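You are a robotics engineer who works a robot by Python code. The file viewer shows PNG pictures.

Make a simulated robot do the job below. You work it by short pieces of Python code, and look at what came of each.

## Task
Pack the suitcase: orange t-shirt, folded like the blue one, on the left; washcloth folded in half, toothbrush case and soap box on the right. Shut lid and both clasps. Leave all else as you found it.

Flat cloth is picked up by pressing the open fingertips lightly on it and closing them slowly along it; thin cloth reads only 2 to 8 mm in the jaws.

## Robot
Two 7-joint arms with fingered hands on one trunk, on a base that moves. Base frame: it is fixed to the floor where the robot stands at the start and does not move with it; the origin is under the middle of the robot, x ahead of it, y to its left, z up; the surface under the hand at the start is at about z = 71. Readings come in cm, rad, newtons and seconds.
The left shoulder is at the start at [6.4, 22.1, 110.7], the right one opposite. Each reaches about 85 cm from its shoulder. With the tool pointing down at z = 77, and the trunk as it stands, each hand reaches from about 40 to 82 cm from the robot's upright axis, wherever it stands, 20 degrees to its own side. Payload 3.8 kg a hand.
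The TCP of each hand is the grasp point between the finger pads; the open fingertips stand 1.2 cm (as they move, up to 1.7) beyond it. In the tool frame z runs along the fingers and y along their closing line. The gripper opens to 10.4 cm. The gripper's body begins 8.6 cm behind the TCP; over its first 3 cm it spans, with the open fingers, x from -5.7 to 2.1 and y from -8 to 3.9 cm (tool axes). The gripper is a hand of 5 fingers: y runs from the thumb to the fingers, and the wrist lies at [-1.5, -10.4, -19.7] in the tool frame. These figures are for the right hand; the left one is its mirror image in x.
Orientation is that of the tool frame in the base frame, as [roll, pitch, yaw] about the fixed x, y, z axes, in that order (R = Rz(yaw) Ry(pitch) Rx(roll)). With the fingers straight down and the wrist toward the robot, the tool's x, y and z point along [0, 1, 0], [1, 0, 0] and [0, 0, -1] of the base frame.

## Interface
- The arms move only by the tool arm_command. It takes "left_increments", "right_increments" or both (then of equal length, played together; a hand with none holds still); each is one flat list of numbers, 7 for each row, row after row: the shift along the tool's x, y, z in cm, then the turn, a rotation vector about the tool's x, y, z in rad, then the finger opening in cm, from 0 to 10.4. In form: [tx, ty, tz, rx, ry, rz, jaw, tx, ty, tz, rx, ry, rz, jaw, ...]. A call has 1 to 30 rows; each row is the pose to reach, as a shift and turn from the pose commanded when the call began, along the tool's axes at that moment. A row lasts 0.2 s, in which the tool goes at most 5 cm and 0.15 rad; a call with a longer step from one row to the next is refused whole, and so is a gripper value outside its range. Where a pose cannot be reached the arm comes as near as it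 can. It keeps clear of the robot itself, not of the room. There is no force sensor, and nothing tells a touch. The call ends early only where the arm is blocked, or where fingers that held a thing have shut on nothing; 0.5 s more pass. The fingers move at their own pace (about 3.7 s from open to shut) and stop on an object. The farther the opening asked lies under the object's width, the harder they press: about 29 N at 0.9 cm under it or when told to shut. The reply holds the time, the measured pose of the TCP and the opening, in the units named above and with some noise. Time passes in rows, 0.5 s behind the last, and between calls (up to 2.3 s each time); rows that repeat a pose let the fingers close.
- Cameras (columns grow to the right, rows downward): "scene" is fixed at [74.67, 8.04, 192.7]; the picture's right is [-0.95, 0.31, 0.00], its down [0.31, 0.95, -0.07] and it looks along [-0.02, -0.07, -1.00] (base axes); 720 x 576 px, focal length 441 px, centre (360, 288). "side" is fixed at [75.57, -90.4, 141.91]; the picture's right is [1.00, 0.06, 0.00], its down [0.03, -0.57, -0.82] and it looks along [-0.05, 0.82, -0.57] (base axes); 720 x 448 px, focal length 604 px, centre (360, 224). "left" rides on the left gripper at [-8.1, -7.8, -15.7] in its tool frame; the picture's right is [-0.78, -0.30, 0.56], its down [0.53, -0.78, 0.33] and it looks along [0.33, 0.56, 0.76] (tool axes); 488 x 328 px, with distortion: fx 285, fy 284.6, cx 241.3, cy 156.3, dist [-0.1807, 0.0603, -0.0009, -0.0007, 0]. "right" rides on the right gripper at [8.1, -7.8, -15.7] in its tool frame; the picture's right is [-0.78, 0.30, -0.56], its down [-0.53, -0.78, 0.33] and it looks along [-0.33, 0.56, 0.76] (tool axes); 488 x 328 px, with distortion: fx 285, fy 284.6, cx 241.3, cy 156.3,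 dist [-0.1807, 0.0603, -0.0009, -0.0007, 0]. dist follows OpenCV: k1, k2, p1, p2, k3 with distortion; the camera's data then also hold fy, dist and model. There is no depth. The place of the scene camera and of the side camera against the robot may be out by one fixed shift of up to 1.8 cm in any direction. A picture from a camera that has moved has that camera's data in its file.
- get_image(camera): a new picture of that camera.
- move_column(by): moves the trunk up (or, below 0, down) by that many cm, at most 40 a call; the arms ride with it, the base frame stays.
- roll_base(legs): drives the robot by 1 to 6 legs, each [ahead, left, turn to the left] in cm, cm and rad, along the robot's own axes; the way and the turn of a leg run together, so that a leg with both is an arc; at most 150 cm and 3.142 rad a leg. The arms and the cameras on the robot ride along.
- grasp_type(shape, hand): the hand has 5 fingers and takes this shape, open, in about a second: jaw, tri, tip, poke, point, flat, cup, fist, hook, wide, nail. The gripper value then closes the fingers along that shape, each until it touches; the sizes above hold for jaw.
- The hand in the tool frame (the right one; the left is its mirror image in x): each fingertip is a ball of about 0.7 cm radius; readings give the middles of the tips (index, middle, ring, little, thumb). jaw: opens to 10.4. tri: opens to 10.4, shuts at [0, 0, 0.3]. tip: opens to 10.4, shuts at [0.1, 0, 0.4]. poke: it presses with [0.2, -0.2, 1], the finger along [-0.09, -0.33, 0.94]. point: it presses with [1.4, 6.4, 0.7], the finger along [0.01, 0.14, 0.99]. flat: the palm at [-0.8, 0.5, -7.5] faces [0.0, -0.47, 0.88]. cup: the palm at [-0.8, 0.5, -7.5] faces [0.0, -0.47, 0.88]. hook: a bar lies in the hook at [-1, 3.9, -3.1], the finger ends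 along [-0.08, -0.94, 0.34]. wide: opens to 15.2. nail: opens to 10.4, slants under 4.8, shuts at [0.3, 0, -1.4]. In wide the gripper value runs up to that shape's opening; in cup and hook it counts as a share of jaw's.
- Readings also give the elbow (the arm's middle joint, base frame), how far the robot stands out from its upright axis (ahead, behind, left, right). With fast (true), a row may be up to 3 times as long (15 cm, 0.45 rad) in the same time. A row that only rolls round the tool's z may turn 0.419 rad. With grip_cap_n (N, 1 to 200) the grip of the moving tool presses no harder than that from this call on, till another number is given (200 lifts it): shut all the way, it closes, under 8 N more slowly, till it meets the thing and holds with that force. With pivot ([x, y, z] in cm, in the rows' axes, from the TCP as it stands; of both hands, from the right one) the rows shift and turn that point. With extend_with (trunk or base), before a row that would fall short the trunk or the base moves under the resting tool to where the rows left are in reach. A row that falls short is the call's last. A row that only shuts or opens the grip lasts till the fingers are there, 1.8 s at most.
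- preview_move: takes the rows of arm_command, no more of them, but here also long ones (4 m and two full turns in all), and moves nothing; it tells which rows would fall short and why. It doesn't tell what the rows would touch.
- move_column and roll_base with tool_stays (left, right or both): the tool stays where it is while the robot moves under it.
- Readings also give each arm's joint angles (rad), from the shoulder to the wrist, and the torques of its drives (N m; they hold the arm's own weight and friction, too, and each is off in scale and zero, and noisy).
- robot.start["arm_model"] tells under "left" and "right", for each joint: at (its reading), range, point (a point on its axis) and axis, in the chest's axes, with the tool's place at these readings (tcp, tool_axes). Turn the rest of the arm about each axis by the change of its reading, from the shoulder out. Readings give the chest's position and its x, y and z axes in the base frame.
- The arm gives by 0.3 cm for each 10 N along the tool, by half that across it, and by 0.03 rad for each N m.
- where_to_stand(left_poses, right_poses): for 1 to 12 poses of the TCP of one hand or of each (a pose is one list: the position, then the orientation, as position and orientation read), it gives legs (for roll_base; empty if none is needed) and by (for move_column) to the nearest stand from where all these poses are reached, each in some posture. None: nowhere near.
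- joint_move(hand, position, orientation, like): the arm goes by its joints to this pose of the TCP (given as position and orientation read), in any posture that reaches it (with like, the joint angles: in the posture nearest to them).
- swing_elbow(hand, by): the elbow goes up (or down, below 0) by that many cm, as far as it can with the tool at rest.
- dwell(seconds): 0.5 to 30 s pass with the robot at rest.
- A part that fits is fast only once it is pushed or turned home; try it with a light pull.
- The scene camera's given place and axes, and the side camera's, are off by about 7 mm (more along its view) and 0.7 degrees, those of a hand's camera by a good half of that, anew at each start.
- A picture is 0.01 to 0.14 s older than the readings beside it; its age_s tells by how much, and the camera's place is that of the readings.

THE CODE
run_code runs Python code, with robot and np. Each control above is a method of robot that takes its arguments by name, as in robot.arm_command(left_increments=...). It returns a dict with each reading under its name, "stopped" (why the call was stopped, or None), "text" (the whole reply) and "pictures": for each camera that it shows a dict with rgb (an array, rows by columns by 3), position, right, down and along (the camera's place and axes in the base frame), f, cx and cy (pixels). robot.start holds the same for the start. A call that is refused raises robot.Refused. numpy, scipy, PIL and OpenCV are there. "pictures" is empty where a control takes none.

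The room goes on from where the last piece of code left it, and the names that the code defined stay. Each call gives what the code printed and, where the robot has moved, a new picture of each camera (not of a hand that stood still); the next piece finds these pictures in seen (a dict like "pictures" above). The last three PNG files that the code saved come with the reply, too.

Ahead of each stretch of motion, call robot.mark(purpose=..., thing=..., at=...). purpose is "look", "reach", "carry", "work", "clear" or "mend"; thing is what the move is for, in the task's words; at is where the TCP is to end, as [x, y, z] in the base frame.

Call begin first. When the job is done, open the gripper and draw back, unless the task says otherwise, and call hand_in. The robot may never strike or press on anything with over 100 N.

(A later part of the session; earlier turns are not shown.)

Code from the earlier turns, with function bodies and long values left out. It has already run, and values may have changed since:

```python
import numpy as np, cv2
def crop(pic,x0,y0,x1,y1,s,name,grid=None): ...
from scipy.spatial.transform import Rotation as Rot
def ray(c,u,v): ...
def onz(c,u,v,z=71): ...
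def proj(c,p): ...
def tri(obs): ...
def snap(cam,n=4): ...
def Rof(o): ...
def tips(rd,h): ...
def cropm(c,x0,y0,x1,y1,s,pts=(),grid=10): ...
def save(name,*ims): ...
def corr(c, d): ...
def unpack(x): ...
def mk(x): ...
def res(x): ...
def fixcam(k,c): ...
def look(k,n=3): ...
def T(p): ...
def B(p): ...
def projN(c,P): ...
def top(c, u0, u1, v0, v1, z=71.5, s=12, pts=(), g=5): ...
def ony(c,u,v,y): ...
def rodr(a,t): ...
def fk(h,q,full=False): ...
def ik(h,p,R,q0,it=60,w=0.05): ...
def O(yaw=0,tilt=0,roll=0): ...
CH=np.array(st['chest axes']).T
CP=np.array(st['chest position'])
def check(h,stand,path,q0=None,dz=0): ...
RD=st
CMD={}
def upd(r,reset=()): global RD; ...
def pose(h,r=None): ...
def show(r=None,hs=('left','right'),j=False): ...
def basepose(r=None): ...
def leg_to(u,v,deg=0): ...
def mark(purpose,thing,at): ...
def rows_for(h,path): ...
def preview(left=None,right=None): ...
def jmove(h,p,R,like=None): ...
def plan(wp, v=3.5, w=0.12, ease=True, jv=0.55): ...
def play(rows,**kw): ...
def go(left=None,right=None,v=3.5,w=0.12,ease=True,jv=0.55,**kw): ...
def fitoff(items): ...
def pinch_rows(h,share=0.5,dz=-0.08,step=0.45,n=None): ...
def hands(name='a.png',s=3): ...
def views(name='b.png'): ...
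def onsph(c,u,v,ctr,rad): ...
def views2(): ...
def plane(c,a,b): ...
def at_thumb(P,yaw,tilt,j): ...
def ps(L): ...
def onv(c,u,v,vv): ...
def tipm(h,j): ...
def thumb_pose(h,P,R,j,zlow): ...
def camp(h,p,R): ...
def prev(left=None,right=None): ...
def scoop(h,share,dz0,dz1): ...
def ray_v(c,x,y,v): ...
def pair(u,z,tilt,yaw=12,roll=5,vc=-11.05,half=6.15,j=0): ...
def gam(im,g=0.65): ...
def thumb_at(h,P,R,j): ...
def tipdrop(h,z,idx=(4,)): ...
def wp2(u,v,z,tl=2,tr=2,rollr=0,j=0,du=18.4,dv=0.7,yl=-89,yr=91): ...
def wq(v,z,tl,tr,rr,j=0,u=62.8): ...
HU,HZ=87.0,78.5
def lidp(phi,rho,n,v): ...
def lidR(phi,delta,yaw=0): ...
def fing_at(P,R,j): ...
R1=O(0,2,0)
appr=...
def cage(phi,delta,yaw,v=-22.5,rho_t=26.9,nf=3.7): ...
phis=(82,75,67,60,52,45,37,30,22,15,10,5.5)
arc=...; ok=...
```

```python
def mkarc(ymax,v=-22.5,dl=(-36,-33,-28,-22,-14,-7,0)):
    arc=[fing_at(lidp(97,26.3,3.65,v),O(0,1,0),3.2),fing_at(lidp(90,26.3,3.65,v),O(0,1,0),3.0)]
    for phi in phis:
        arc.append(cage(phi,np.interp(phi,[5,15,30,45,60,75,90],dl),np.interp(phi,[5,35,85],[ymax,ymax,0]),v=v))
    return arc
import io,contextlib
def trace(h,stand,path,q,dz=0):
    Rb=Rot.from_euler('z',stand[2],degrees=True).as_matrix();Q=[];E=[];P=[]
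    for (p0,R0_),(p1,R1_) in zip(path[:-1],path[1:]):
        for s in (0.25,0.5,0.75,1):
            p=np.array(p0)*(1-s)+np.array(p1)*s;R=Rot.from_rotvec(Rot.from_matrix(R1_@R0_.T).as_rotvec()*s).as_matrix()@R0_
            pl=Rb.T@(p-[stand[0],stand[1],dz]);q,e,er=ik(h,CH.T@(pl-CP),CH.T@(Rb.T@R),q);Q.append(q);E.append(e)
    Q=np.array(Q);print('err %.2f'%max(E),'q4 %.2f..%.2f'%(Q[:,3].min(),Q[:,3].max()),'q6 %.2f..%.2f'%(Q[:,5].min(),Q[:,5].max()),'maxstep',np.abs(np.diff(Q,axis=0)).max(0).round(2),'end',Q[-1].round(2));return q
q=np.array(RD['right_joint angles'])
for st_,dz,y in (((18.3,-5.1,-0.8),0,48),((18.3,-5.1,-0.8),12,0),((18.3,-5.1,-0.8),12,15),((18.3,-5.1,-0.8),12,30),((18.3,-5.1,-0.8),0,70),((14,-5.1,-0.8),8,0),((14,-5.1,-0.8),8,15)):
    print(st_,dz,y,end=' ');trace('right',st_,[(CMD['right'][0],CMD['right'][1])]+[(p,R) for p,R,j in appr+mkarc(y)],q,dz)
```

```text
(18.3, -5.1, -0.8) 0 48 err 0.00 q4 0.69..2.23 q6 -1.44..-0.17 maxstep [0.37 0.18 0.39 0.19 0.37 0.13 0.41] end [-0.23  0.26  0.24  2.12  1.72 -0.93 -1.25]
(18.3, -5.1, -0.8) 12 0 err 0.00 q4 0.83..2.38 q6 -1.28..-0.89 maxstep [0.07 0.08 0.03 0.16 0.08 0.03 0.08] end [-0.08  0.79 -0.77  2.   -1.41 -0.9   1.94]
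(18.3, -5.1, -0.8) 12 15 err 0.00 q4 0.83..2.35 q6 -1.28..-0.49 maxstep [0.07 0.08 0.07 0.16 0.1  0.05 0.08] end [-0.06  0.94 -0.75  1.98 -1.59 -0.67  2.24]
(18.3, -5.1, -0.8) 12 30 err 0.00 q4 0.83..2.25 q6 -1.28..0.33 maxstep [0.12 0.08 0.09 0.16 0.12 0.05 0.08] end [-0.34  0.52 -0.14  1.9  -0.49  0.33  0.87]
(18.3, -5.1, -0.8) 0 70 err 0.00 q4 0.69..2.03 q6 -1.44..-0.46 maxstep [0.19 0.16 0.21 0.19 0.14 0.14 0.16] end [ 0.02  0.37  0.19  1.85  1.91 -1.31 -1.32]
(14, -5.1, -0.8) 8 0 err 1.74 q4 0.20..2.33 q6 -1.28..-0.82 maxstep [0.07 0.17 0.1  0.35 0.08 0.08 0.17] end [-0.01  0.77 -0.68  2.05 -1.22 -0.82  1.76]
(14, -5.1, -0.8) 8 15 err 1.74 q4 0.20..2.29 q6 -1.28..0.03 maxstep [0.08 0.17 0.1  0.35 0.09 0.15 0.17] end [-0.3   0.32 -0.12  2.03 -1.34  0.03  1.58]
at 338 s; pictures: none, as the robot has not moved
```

```python
V=-22.5
appr=[(np.array([87,-21.5,109.5]),O(0,20,0),6.5),fing_at((98.0,V,108.4),O(0,26,0),6),fing_at(lidp(103.7,26.3,4.9,V),O(0,25,0),5.4),fing_at(lidp(103.7,26.3,4.1,V),O(0,24,0),4.8)]
arc=[fing_at(lidp(97,26.3,3.85,V),O(0,15,0),4.0),fing_at(lidp(90,26.3,3.7,V),O(0,7,0),3.3)]
for phi in phis:
    arc.append(cage(phi,np.interp(phi,[5,15,30,45,60,75,90],[-37,-33,-27,-20,-13,-5,4]),0,v=V))
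q=np.array(RD['right_joint angles'])
Rk=O(0,50,0)
cl_r=[thumb_at('right',P,Rk,9) for P in [(53,-26,77),(52.5,-29.7,74.3),(54.5,-29.7,74.6),(57,-29.7,79)]]
cl_l=[thumb_at('left',P,O(-6,50,0),9) for P in [(50,-7.8,76),(52.5,-7.8,74.3),(54.5,-7.8,74.6),(57,-7.8,79)]]
for st_ in ((10,-11,-0.8),(11,-13,-0.8),(9,-13,-0.8)):
    print(st_);trace('right',st_,[(CMD['right'][0],CMD['right'][1])]+[(p,R) for p,R,j in appr+arc+cl_r],q)
    trace('left',st_,[(CMD['left'][0]+[st_[0]-18.3,st_[1]+5.1,0],CMD['left'][1])]+[(p,R) for p,R,j in cl_l],np.array(RD['left_joint angles']))
```

```text
(10, -11, -0.8)
err 0.00 q4 0.43..2.29 q6 -1.34..-0.73 maxstep [0.07 0.11 0.03 0.23 0.07 0.12 0.09] end [-0.04  0.79 -0.48  2.26 -0.92 -0.77  1.46]
err 0.00 q4 2.07..2.47 q6 -1.30..-0.57 maxstep [0.42 0.28 0.16 0.2  0.8  0.31 0.58] end [ 0.21  0.47 -0.84  2.14 -1.   -0.91  1.26]
(11, -13, -0.8)
err 0.00 q4 0.56..2.30 q6 -1.41..-0.79 maxstep [0.08 0.08 0.04 0.18 0.08 0.1  0.06] end [-0.03  0.75 -0.54  2.28 -0.95 -0.81  1.43]
err 0.00 q4 2.13..2.49 q6 -1.30..-0.56 maxstep [0.42 0.27 0.15 0.19 0.83 0.32 0.61] end [ 0.17  0.54 -0.82  2.19 -1.   -0.9   1.29]
(9, -13, -0.8)
err 1.55 q4 0.27..2.25 q6 -1.37..-0.60 maxstep [0.08 0.11 0.36 0.23 0.27 0.12 0.09] end [ 0.02  0.69 -0.52  2.23 -0.91 -0.77  1.37]
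err 0.00 q4 2.08..2.46 q6 -1.28..-0.56 maxstep [0.41 0.27 0.16 0.19 0.82 0.31 0.61] end [ 0.23  0.53 -0.81  2.14 -0.95 -0.89  1.29]
at 338 s; pictures: none, as the robot has not moved
```

```python
mark('reach','lid',appr[-1][0])
r=robot.roll_base(legs=[leg_to(11,-12,-0.8)],tool_stays='right');upd(r,reset=('left','right'));print(r['stopped'],basepose());CMD['left'][2]=6;CMD['right'][2]=7.5;show(j=True)
Rkl=O(-6,50,0)
lw=[((56,0.5,85),O(-38,22,0),7),((54,-3,82),O(-20,38,0),8.3),thumb_at('left',(48.5,-6.5,76),Rkl,9)]
print(lw[-1][0],(lw[-1][0]+tipm('left',9)@Rkl.T).round(1))
ok=prev(lw+[lw[-1]]*15,appr+arc)
print(ok)
```

```text
None [ 10.64 -11.97  -0.43]
t 340.4 stopped None
left [56.46  1.02 88.98] dev [0. 0. 0.] rot dev 0.000 grip 5.77
   q [1.911, 1.285, -1.859, 2.213, 1.545, -0.646, -0.035] tq [11.08, -1.14, 6.9, 0.02, -0.02, 1.15, 0.0] 
   tips [[-0.61, 3.6, 0.36], [1.02, 3.68, 0.37], [2.77, 3.68, -0.04], [4.38, 3.89, -1.19], [0.02, -3.7, 0.17]] elbow [ 28.61  37.08 111.72]
right [ 79.76 -20.2  104.07] dev [0. 0. 0.] rot dev 0.000 grip 7.33
   q [1.674, 0.403, -1.122, 1.353, 0.789, -1.395, 0.817] tq [18.04, -0.15, 7.49, 0.27, -0.35, 0.87, 0.08] 
   tips [[0.63, 4.5, 0.38], [-1.1, 4.55, 0.42], [-2.67, 4.44, -0.01], [-4.17, 4.54, -1.39], [0.03, -4.5, 0.32]] elbow [ 44.35 -43.65 109.9 ]
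[51.61 -6.83 80.16] [[55.2 -7.8 83.9]
 [55.4 -6.1 83.9]
 [55.2 -4.4 84.1]
 [54.6 -2.9 85.1]
 [48.5 -6.5 76. ]]
every row is in reach
True
at 340 s; pictures: scene, left, side
```

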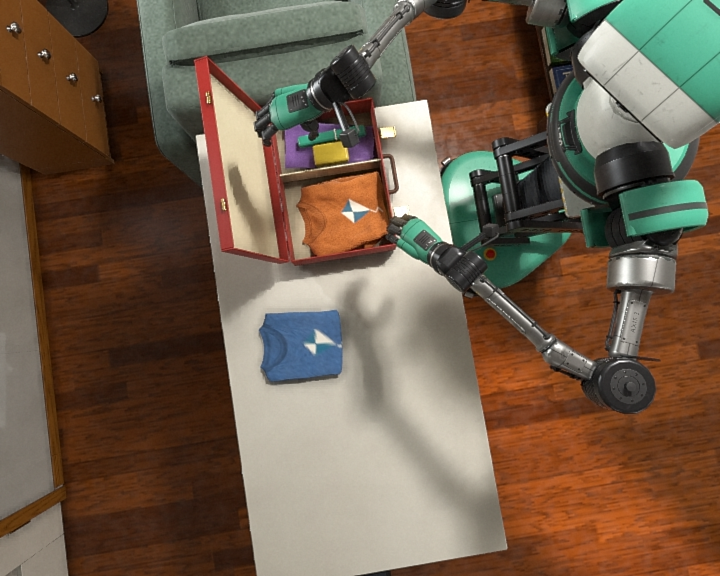

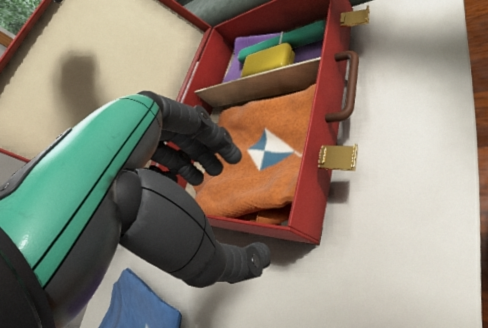

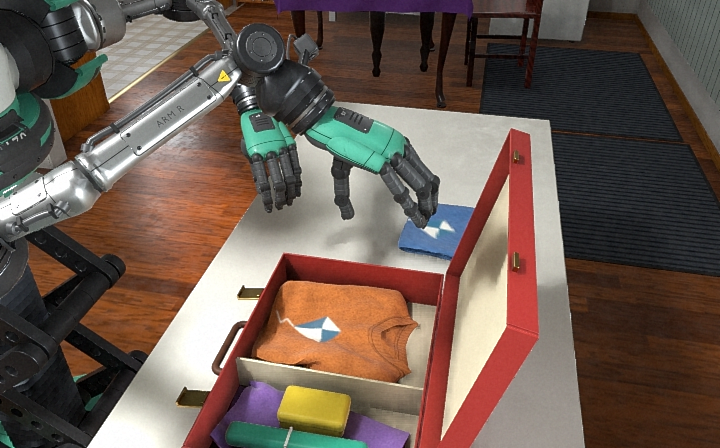

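```python
lw=[((55,1,86),O(-42,20,0),7),((53.5,0,83.5),O(-26,35,0),8.3),thumb_at('left',(48.5,-1.5,77),O(-12,47,0),9)]
if prev(lw,appr[:3]):
    mark('reach','lid',appr[2][0])
    r=go(lw,appr[:3],v=[3,3,1.6]);show(j=True)
    sd=look('side',3);cr=look('right',3);cl=look('left',3)
    save('b.png',cropm(sd,440,130,580,290,6,grid=0,pts=list(tips(RD,'right'))))
    save('a.png',cropm(cr,60,0,400,328,2.8,grid=0,pts=[B(lidp(103.7,28.2,n,v)) for n in (0,2.85) for v in (-15,-20,-25)]))
    save('c.png',cropm(cl,100,0,488,328,2.6,grid=0))
```

```text
every row is in reach
t 343.2 stopped None
left [51.73 -2.21 81.01] dev [-0.04 -0.01  0.02] rot dev 0.003 grip 8.66
   q [1.052, 1.072, -1.918, 2.393, -0.949, -1.342, 1.876] tq [8.58, 2.56, 4.65, 4.6, -1.68, -0.42, -0.03] 
   tips [[-0.61, 5.21, 0.4], [1.08, 5.12, 0.45], [2.72, 5.16, -0.02], [4.23, 5.08, -1.43], [0.07, -5.22, 0.3]] elbow [29.47 34.2  99.5 ]
right [ 94.78 -22.5  101.85] dev [0.05 0.   0.02] rot dev 0.008 grip 5.42
   q [1.693, 0.082, -1.1, 0.557, 0.616, -0.771, 0.586] tq [21.2, -1.53, 3.95, 1.51, 0.04, 1.06, 0.0] 
   tips [[0.57, 3.38, 0.39], [-1.05, 3.39, 0.36], [-2.69, 3.48, -0.01], [-4.17, 3.61, -1.14], [-0.09, -3.46, 0.23]] elbow [ 45.89 -34.38 110.41]
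at 343 s; pictures: scene, right, left, side, b.png, a.png, c.png
```

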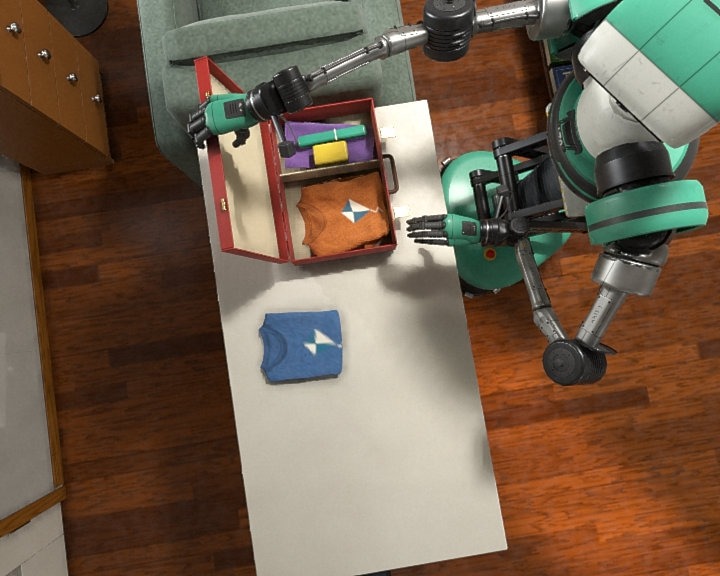

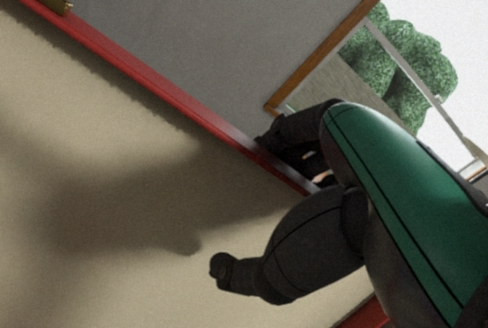

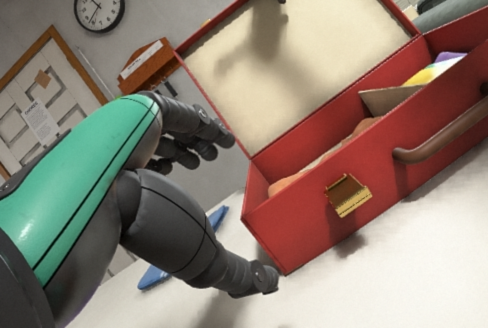

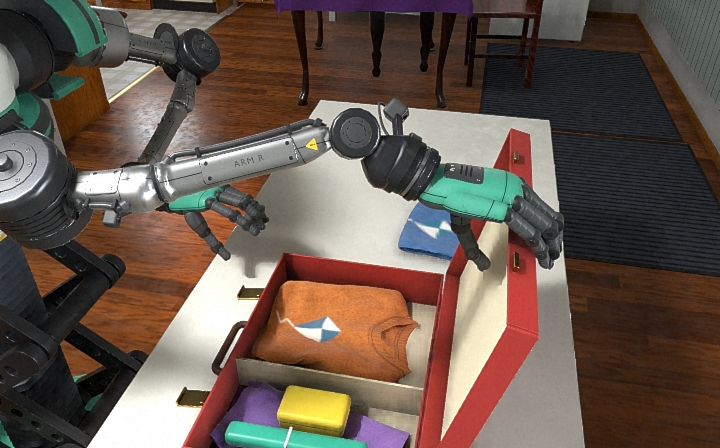

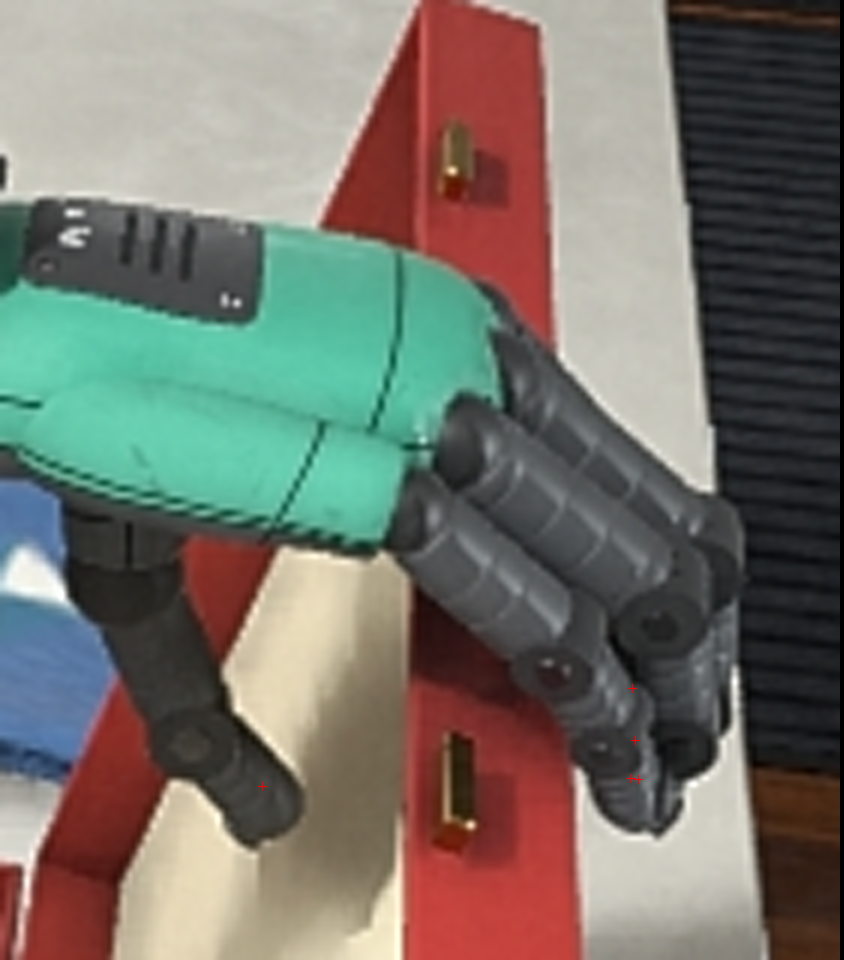

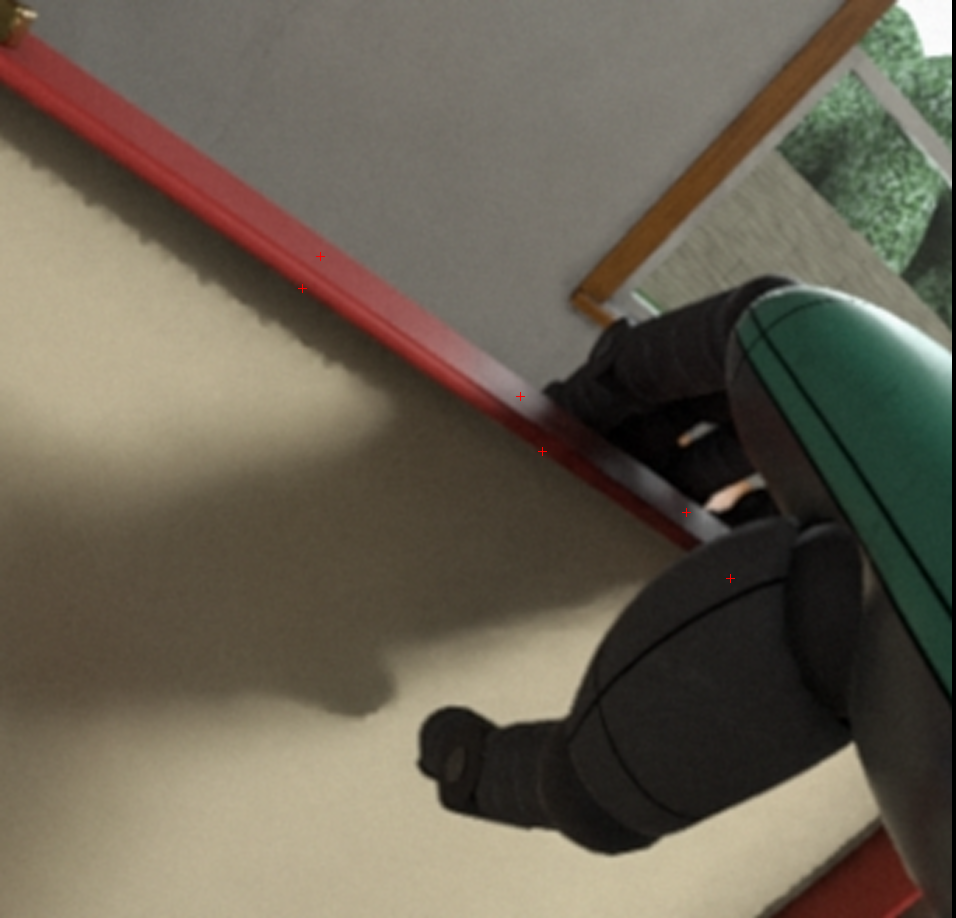

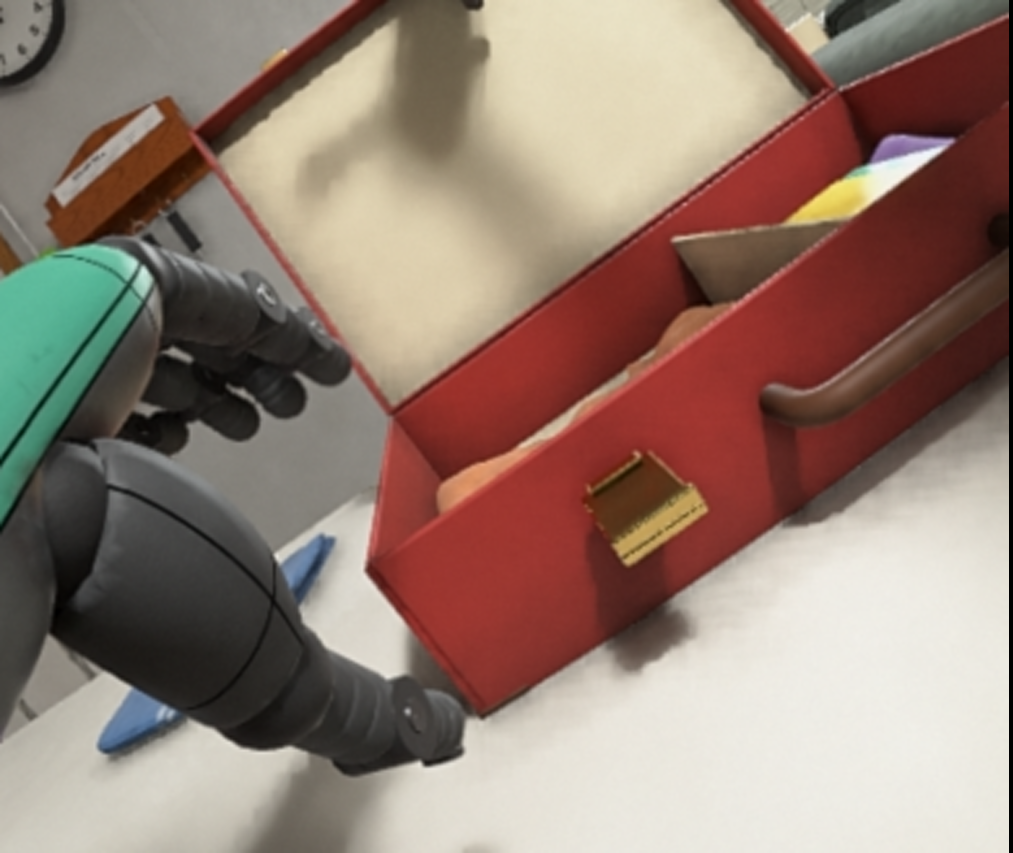

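```python
import inspect
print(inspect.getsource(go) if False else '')
for w in [appr[3]]+arc:
    print(np.round(w[0],2), np.round(w[2],2))
print(CMD['right'][0],CMD['right'][2]); print(CMD['left'][0],CMD['left'][2])
print(prev(None,[appr[3]]+arc))
a=look('side',3); b=look('scene',3); c=look('right',2); d=look('left',2)
save('a.png',a['rgb'],b['rgb'])
save('b.png',c['rgb'],d['rgb'])
```

```text
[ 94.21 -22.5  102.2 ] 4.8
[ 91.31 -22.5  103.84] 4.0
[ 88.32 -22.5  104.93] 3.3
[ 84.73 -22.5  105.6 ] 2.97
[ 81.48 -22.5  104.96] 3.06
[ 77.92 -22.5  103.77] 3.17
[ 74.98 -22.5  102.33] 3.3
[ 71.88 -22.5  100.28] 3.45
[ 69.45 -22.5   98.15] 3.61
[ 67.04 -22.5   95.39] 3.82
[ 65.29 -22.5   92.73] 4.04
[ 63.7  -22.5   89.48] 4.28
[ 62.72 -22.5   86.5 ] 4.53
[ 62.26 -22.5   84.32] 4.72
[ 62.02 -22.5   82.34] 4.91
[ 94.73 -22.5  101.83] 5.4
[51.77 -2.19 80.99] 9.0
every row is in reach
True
at 343 s; pictures: scene, side, a.png, b.png
```

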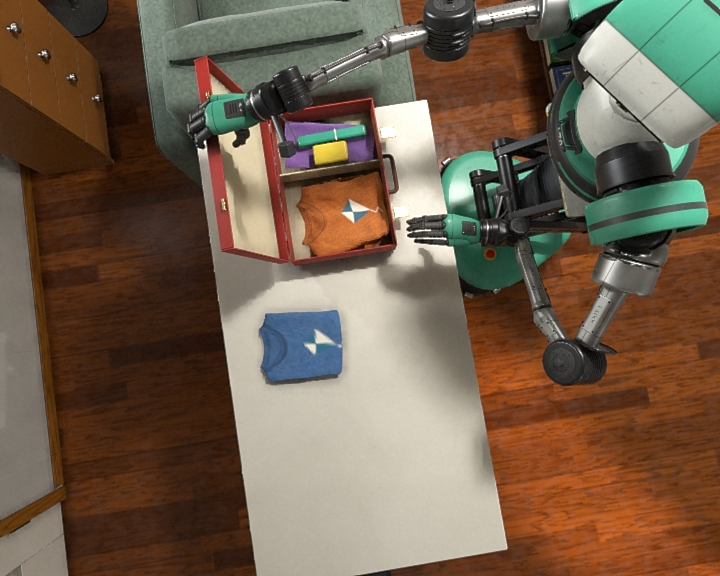

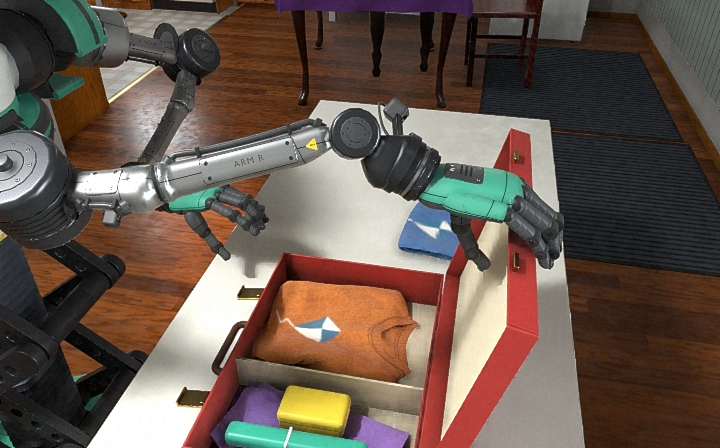

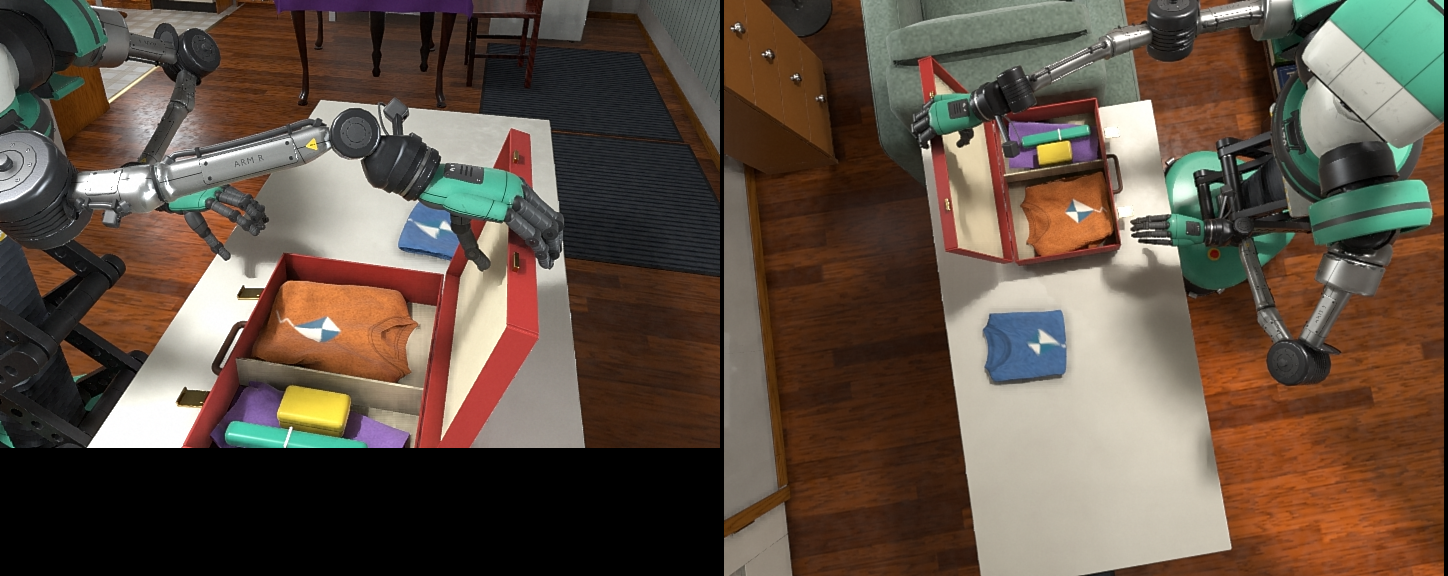

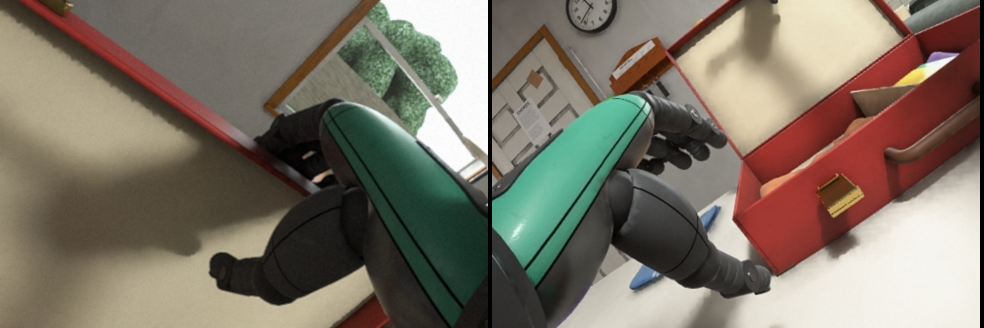

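```python
mark('work','lid',arc[-1][0])
r=go(None,[appr[3]]+arc[:5],v=2.0,w=0.08)
show(j=True,hs=['right'])
print(np.round([T(t) for t in tips(RD,'right')],1))
a=look('side',3); c=look('right',2); d=look('left',2)
save('b.png',c['rgb'],d['rgb'])
```

```text
t 346.1 stopped None
right [ 77.93 -22.56 103.69] dev [ 0.01 -0.06 -0.08] rot dev 0.009 grip 3.24
   q [1.607, 0.532, -1.096, 1.559, 0.723, -1.393, 0.874] tq [18.21, -1.1, 8.25, -0.2, -0.25, 0.8, 0.0] 
   tips [[0.57, 2.22, 0.36], [-1.08, 2.3, 0.21], [-2.73, 2.27, 0.0], [-4.17, 2.54, -1.25], [0.17, -1.36, 0.08]] elbow [ 42.87 -47.14 108.21]
[[ 80.2 -22.  103.9]
 [ 80.2 -23.6 104. ]
 [ 80.1 -25.3 104.2]
 [ 80.1 -26.7 105.5]
 [ 76.6 -22.4 103.3]]
at 346 s; pictures: scene, right, side, b.png
```

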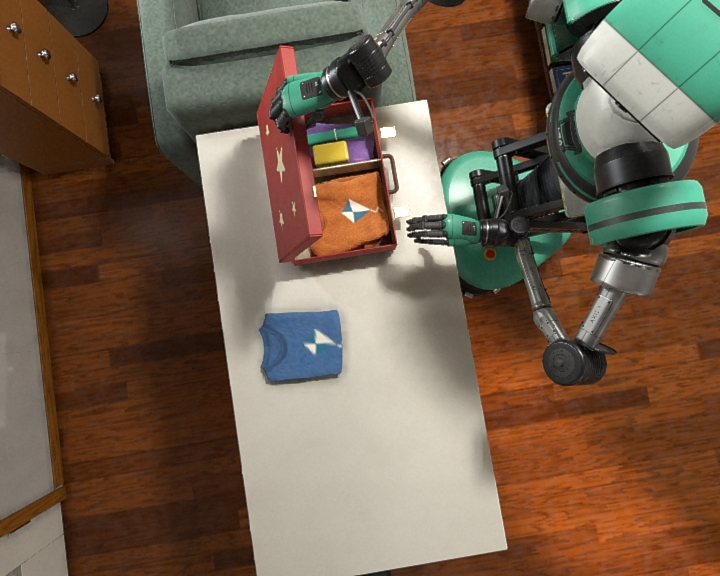

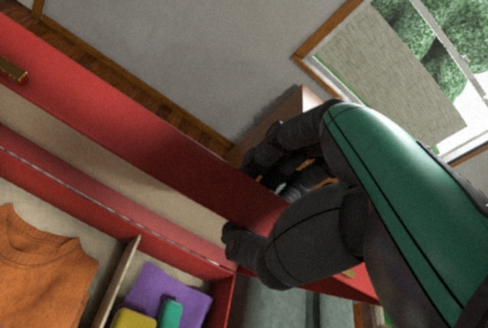

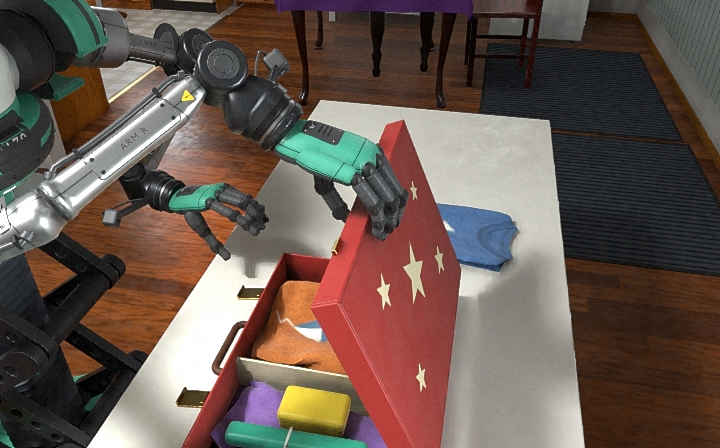

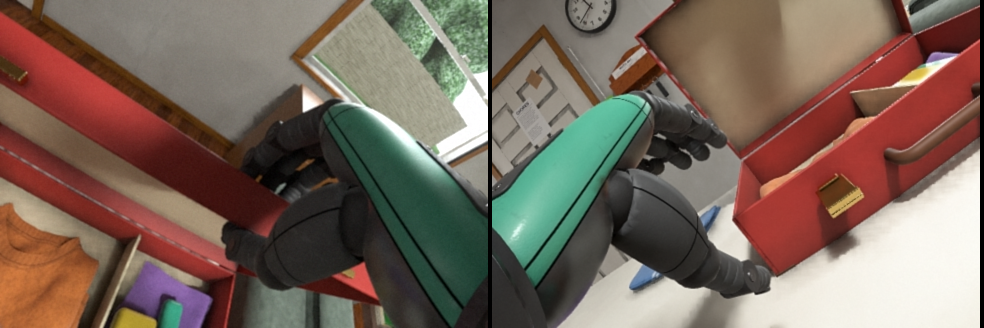

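```python
r=go(None,arc[5:12],v=2.0,w=0.08)
show(j=True,hs=['right'])
print(np.round([T(t) for t in tips(RD,'right')],1))
a=look('side',3); c=look('right',2); d=look('left',2)
save('b.png',c['rgb'],d['rgb'])
save('a.png',cropm(a,150,150,500,448,3))
```

```text
t 349.6 stopped None
right [ 62.71 -22.52  86.44] dev [-0.01 -0.02 -0.06] rot dev 0.005 grip 4.76
   q [1.028, 0.89, -1.438, 2.262, -0.445, -1.337, 1.578] tq [11.53, 0.77, 7.3, 2.69, -0.96, 0.1, 0.0] 
   tips [[0.48, 2.87, 0.42], [-1.16, 3.01, 0.34], [-2.7, 3.02, 0.03], [-4.21, 3.18, -1.22], [0.0, -3.38, 0.33]] elbow [ 31.93 -55.27  97.48]
[[ 65.1 -22.   88.1]
 [ 65.2 -23.7  88.2]
 [ 65.  -25.2  88.5]
 [ 64.2 -26.7  89.5]
 [ 60.4 -22.5  83.9]]
at 350 s; pictures: scene, right, side, b.png, a.png
```

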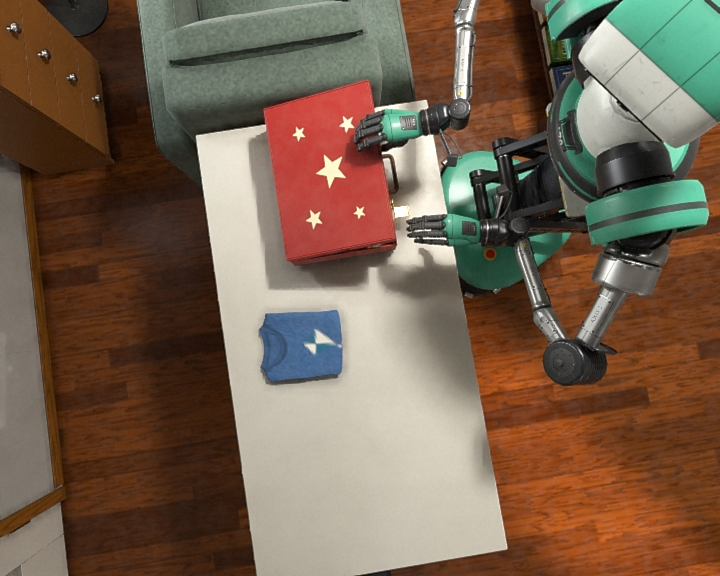

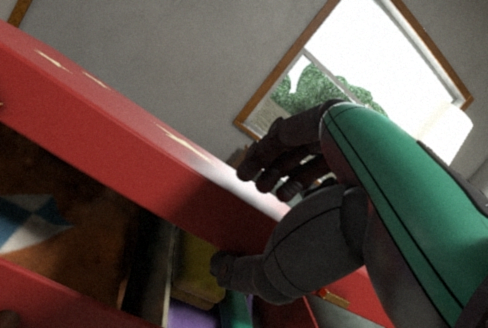

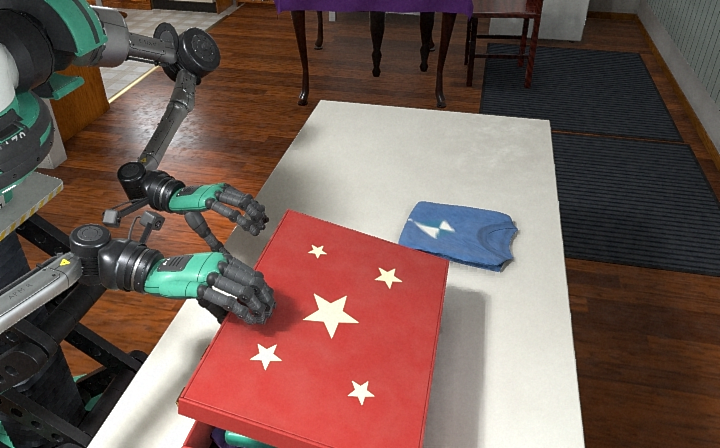

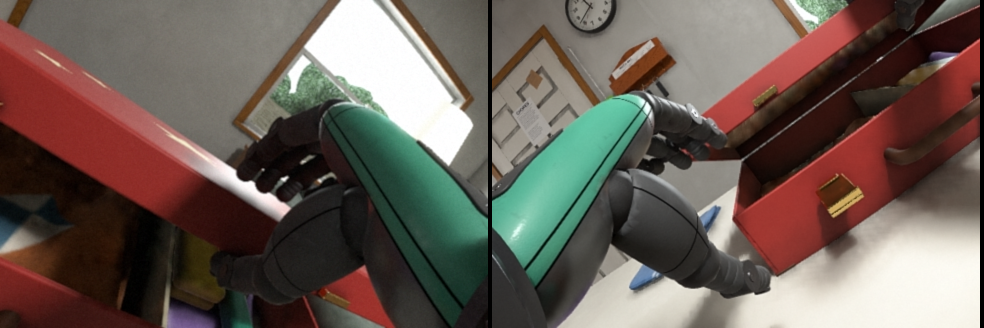

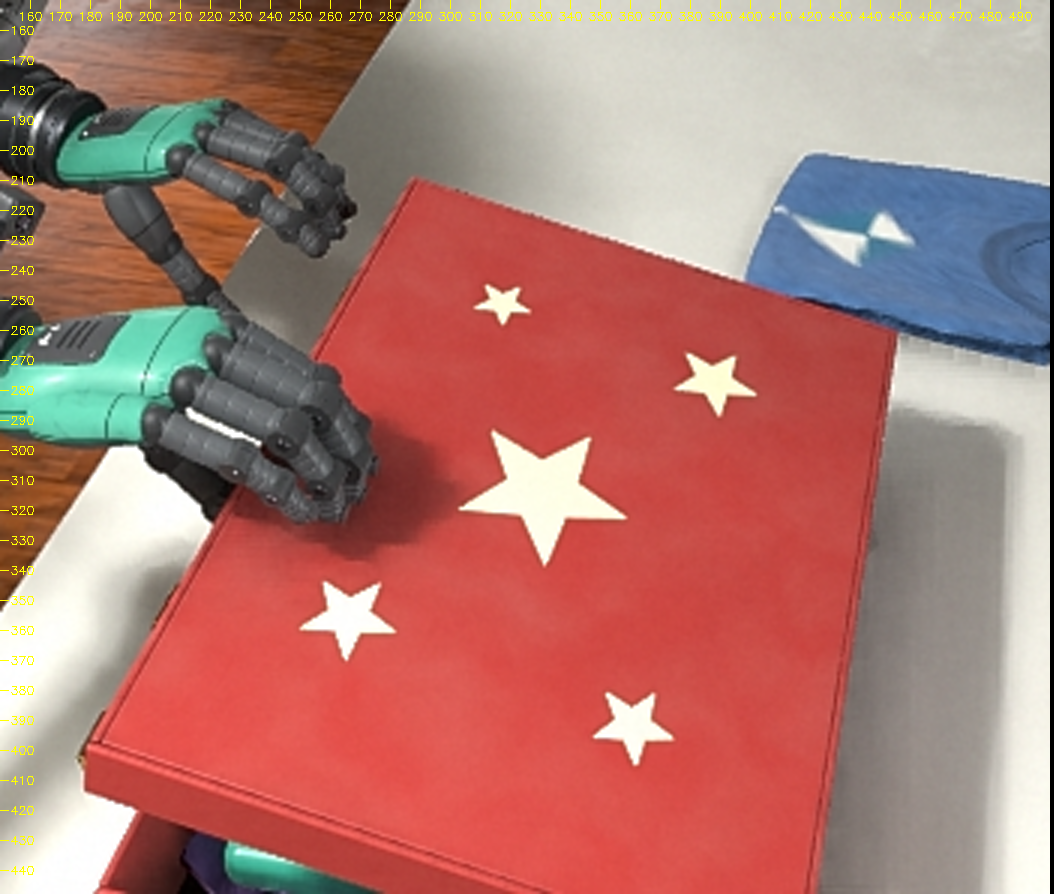

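```python
Rl=arc[-1][1]; jl=arc[-1][2]
print('thumb at end', arc[-1][0]+0, [np.round(thumb_at('right',np.array(P),Rl,jl)[0],2) for P in [(58.6,-22.5,79.45),(57.8,-22.5,78.9),(56.5,-22.5,78.5)]])
print(tipm('right',jl))
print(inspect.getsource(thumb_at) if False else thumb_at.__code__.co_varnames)
print(np.round(Rl,3))
print(np.round(arc[-1][0]+Rl@tipm('right',jl)[4],2) if np.ndim(tipm('right',jl))==2 else '')
```

```text
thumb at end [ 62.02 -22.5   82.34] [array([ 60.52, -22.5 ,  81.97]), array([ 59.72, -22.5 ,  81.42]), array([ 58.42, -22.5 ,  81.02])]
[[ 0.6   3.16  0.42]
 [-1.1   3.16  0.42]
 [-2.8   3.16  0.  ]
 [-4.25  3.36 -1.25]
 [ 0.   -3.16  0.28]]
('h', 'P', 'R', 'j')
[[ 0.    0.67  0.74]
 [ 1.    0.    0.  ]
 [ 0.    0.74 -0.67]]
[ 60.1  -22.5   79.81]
at 350 s; pictures: none, as the robot has not moved
```

```python
out=[thumb_at('right',np.array(P),Rl,jl) for P in [(58.6,-22.5,79.5),(57.8,-22.5,78.95),(56.5,-22.5,78.6)]]
print(out[0])
mark('work','lid',out[-1][0])
r=go(None,arc[12:]+out,v=0.9,w=0.06)
show(j=True,hs=['right'])
print(np.round([T(t) for t in tips(RD,'right')],1))
a=look('side',3); c=look('right',2); d=look('left',2)
save('b.png',cropm(c,0,0,488,328,2),cropm(d,0,0,488,328,2))
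save('a.png',cropm(a,150,150,500,448,3))
```

```text
(array([ 60.52, -22.5 ,  82.02]), array([[ 0.  ,  0.67,  0.74],
       [ 1.  ,  0.  ,  0.  ],
       [ 0.  ,  0.74, -0.67]]), np.float64(4.914898028833393))
t 352.2 stopped None
right [ 58.42 -22.56  81.11] dev [ 0.   -0.06 -0.01] rot dev 0.004 grip 4.88
   q [0.894, 0.883, -1.592, 2.213, -0.805, -1.398, 1.752] tq [8.59, 1.72, 5.55, 3.17, -0.84, 0.0, 0.04] 
   tips [[0.62, 3.1, 0.43], [-1.09, 3.21, 0.41], [-2.83, 3.22, -0.03], [-4.22, 3.46, -1.27], [0.0, -3.33, 0.25]] elbow [ 29.78 -55.11  95.12]
[[ 60.8 -22.   83.1]
 [ 60.9 -23.7  83.2]
 [ 60.6 -25.4  83.5]
 [ 59.8 -26.8  84.5]
 [ 56.4 -22.6  78.5]]
at 352 s; pictures: scene, right, side, b.png, a.png
```

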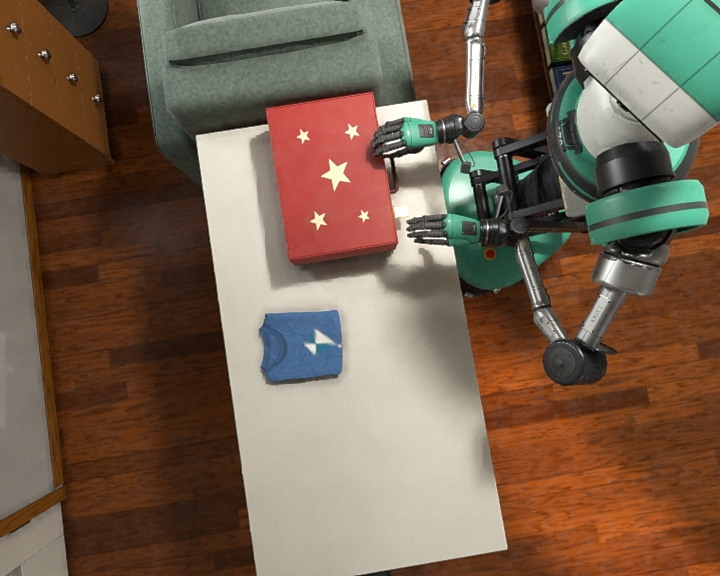

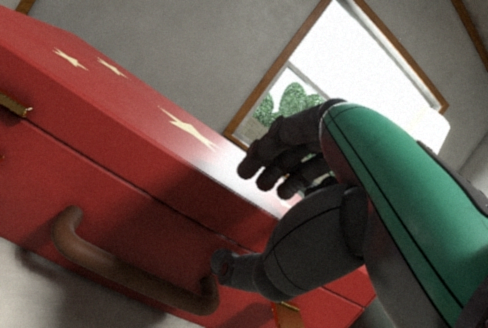

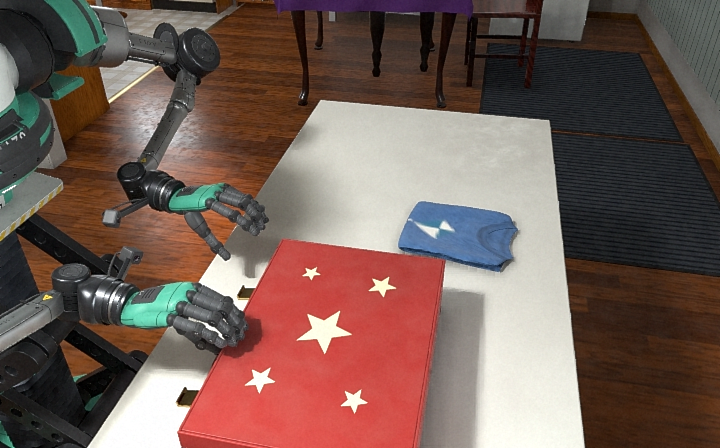

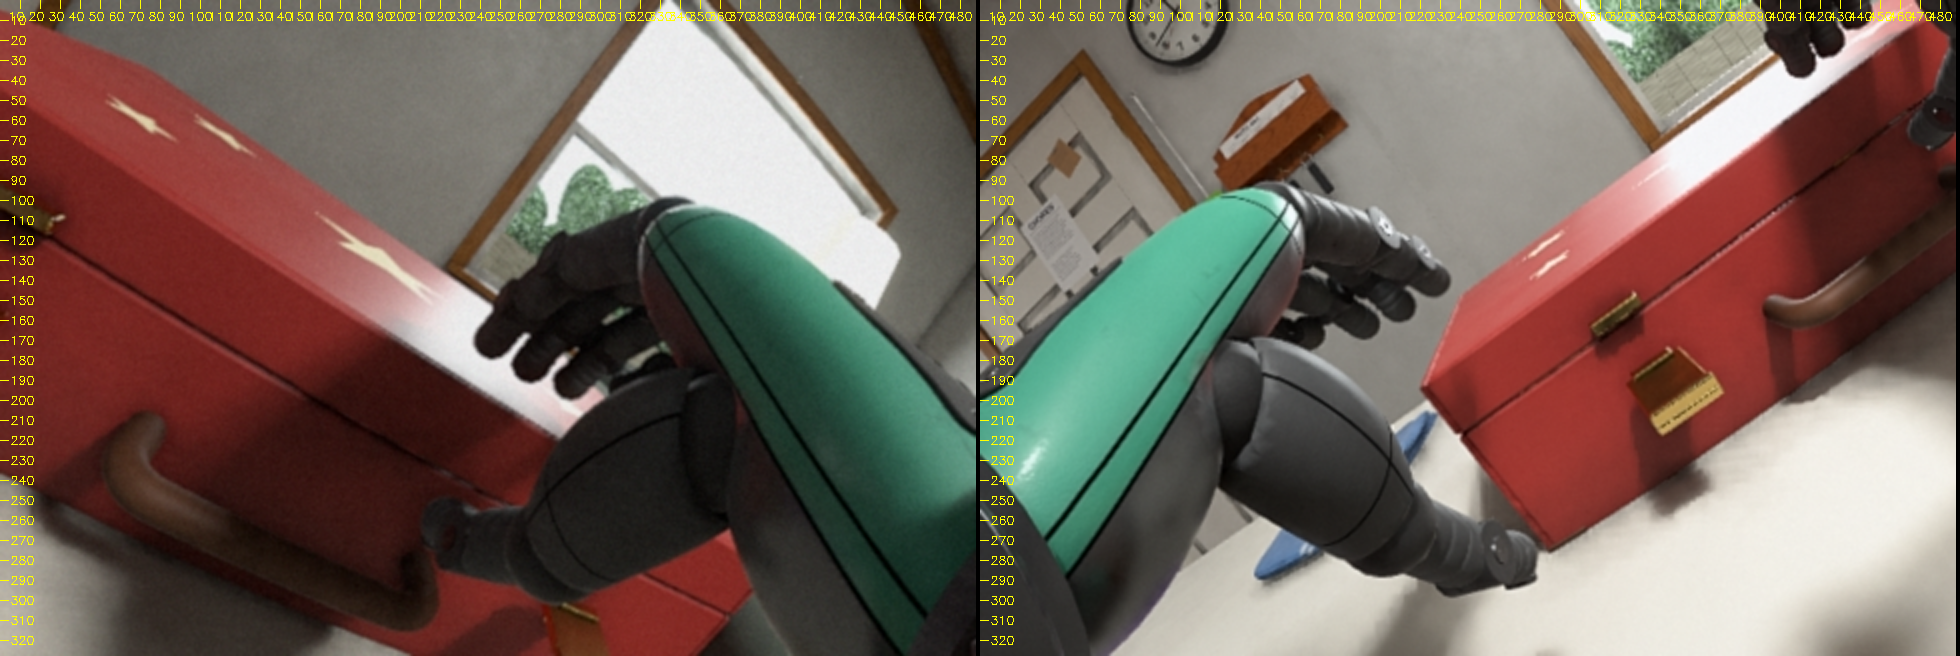

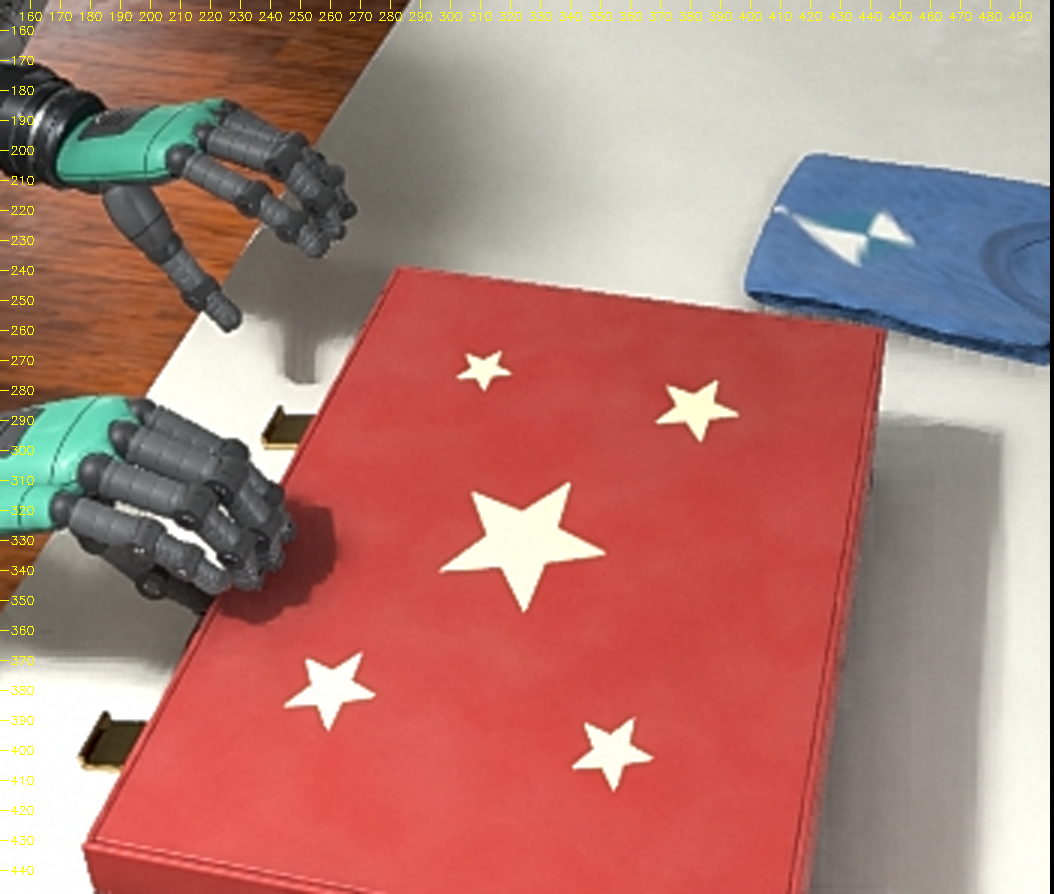

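```python
d=look('left',6); c=look('right',6); a=look('side',6)
save('a.png',gam(cropm(d,285,130,405,250,9)))
save('b.png',cropm(a,160,370,220,420,12),cropm(a,225,275,270,310,12))
save('c.png',gam(cropm(c,240,250,400,328,7)))
print(d['position'],T(d['position']))
```

```text
[ 32.32 -12.01  85.54] [33.81 -6.76 85.54]
at 352 s; pictures: a.png, b.png, c.png
```

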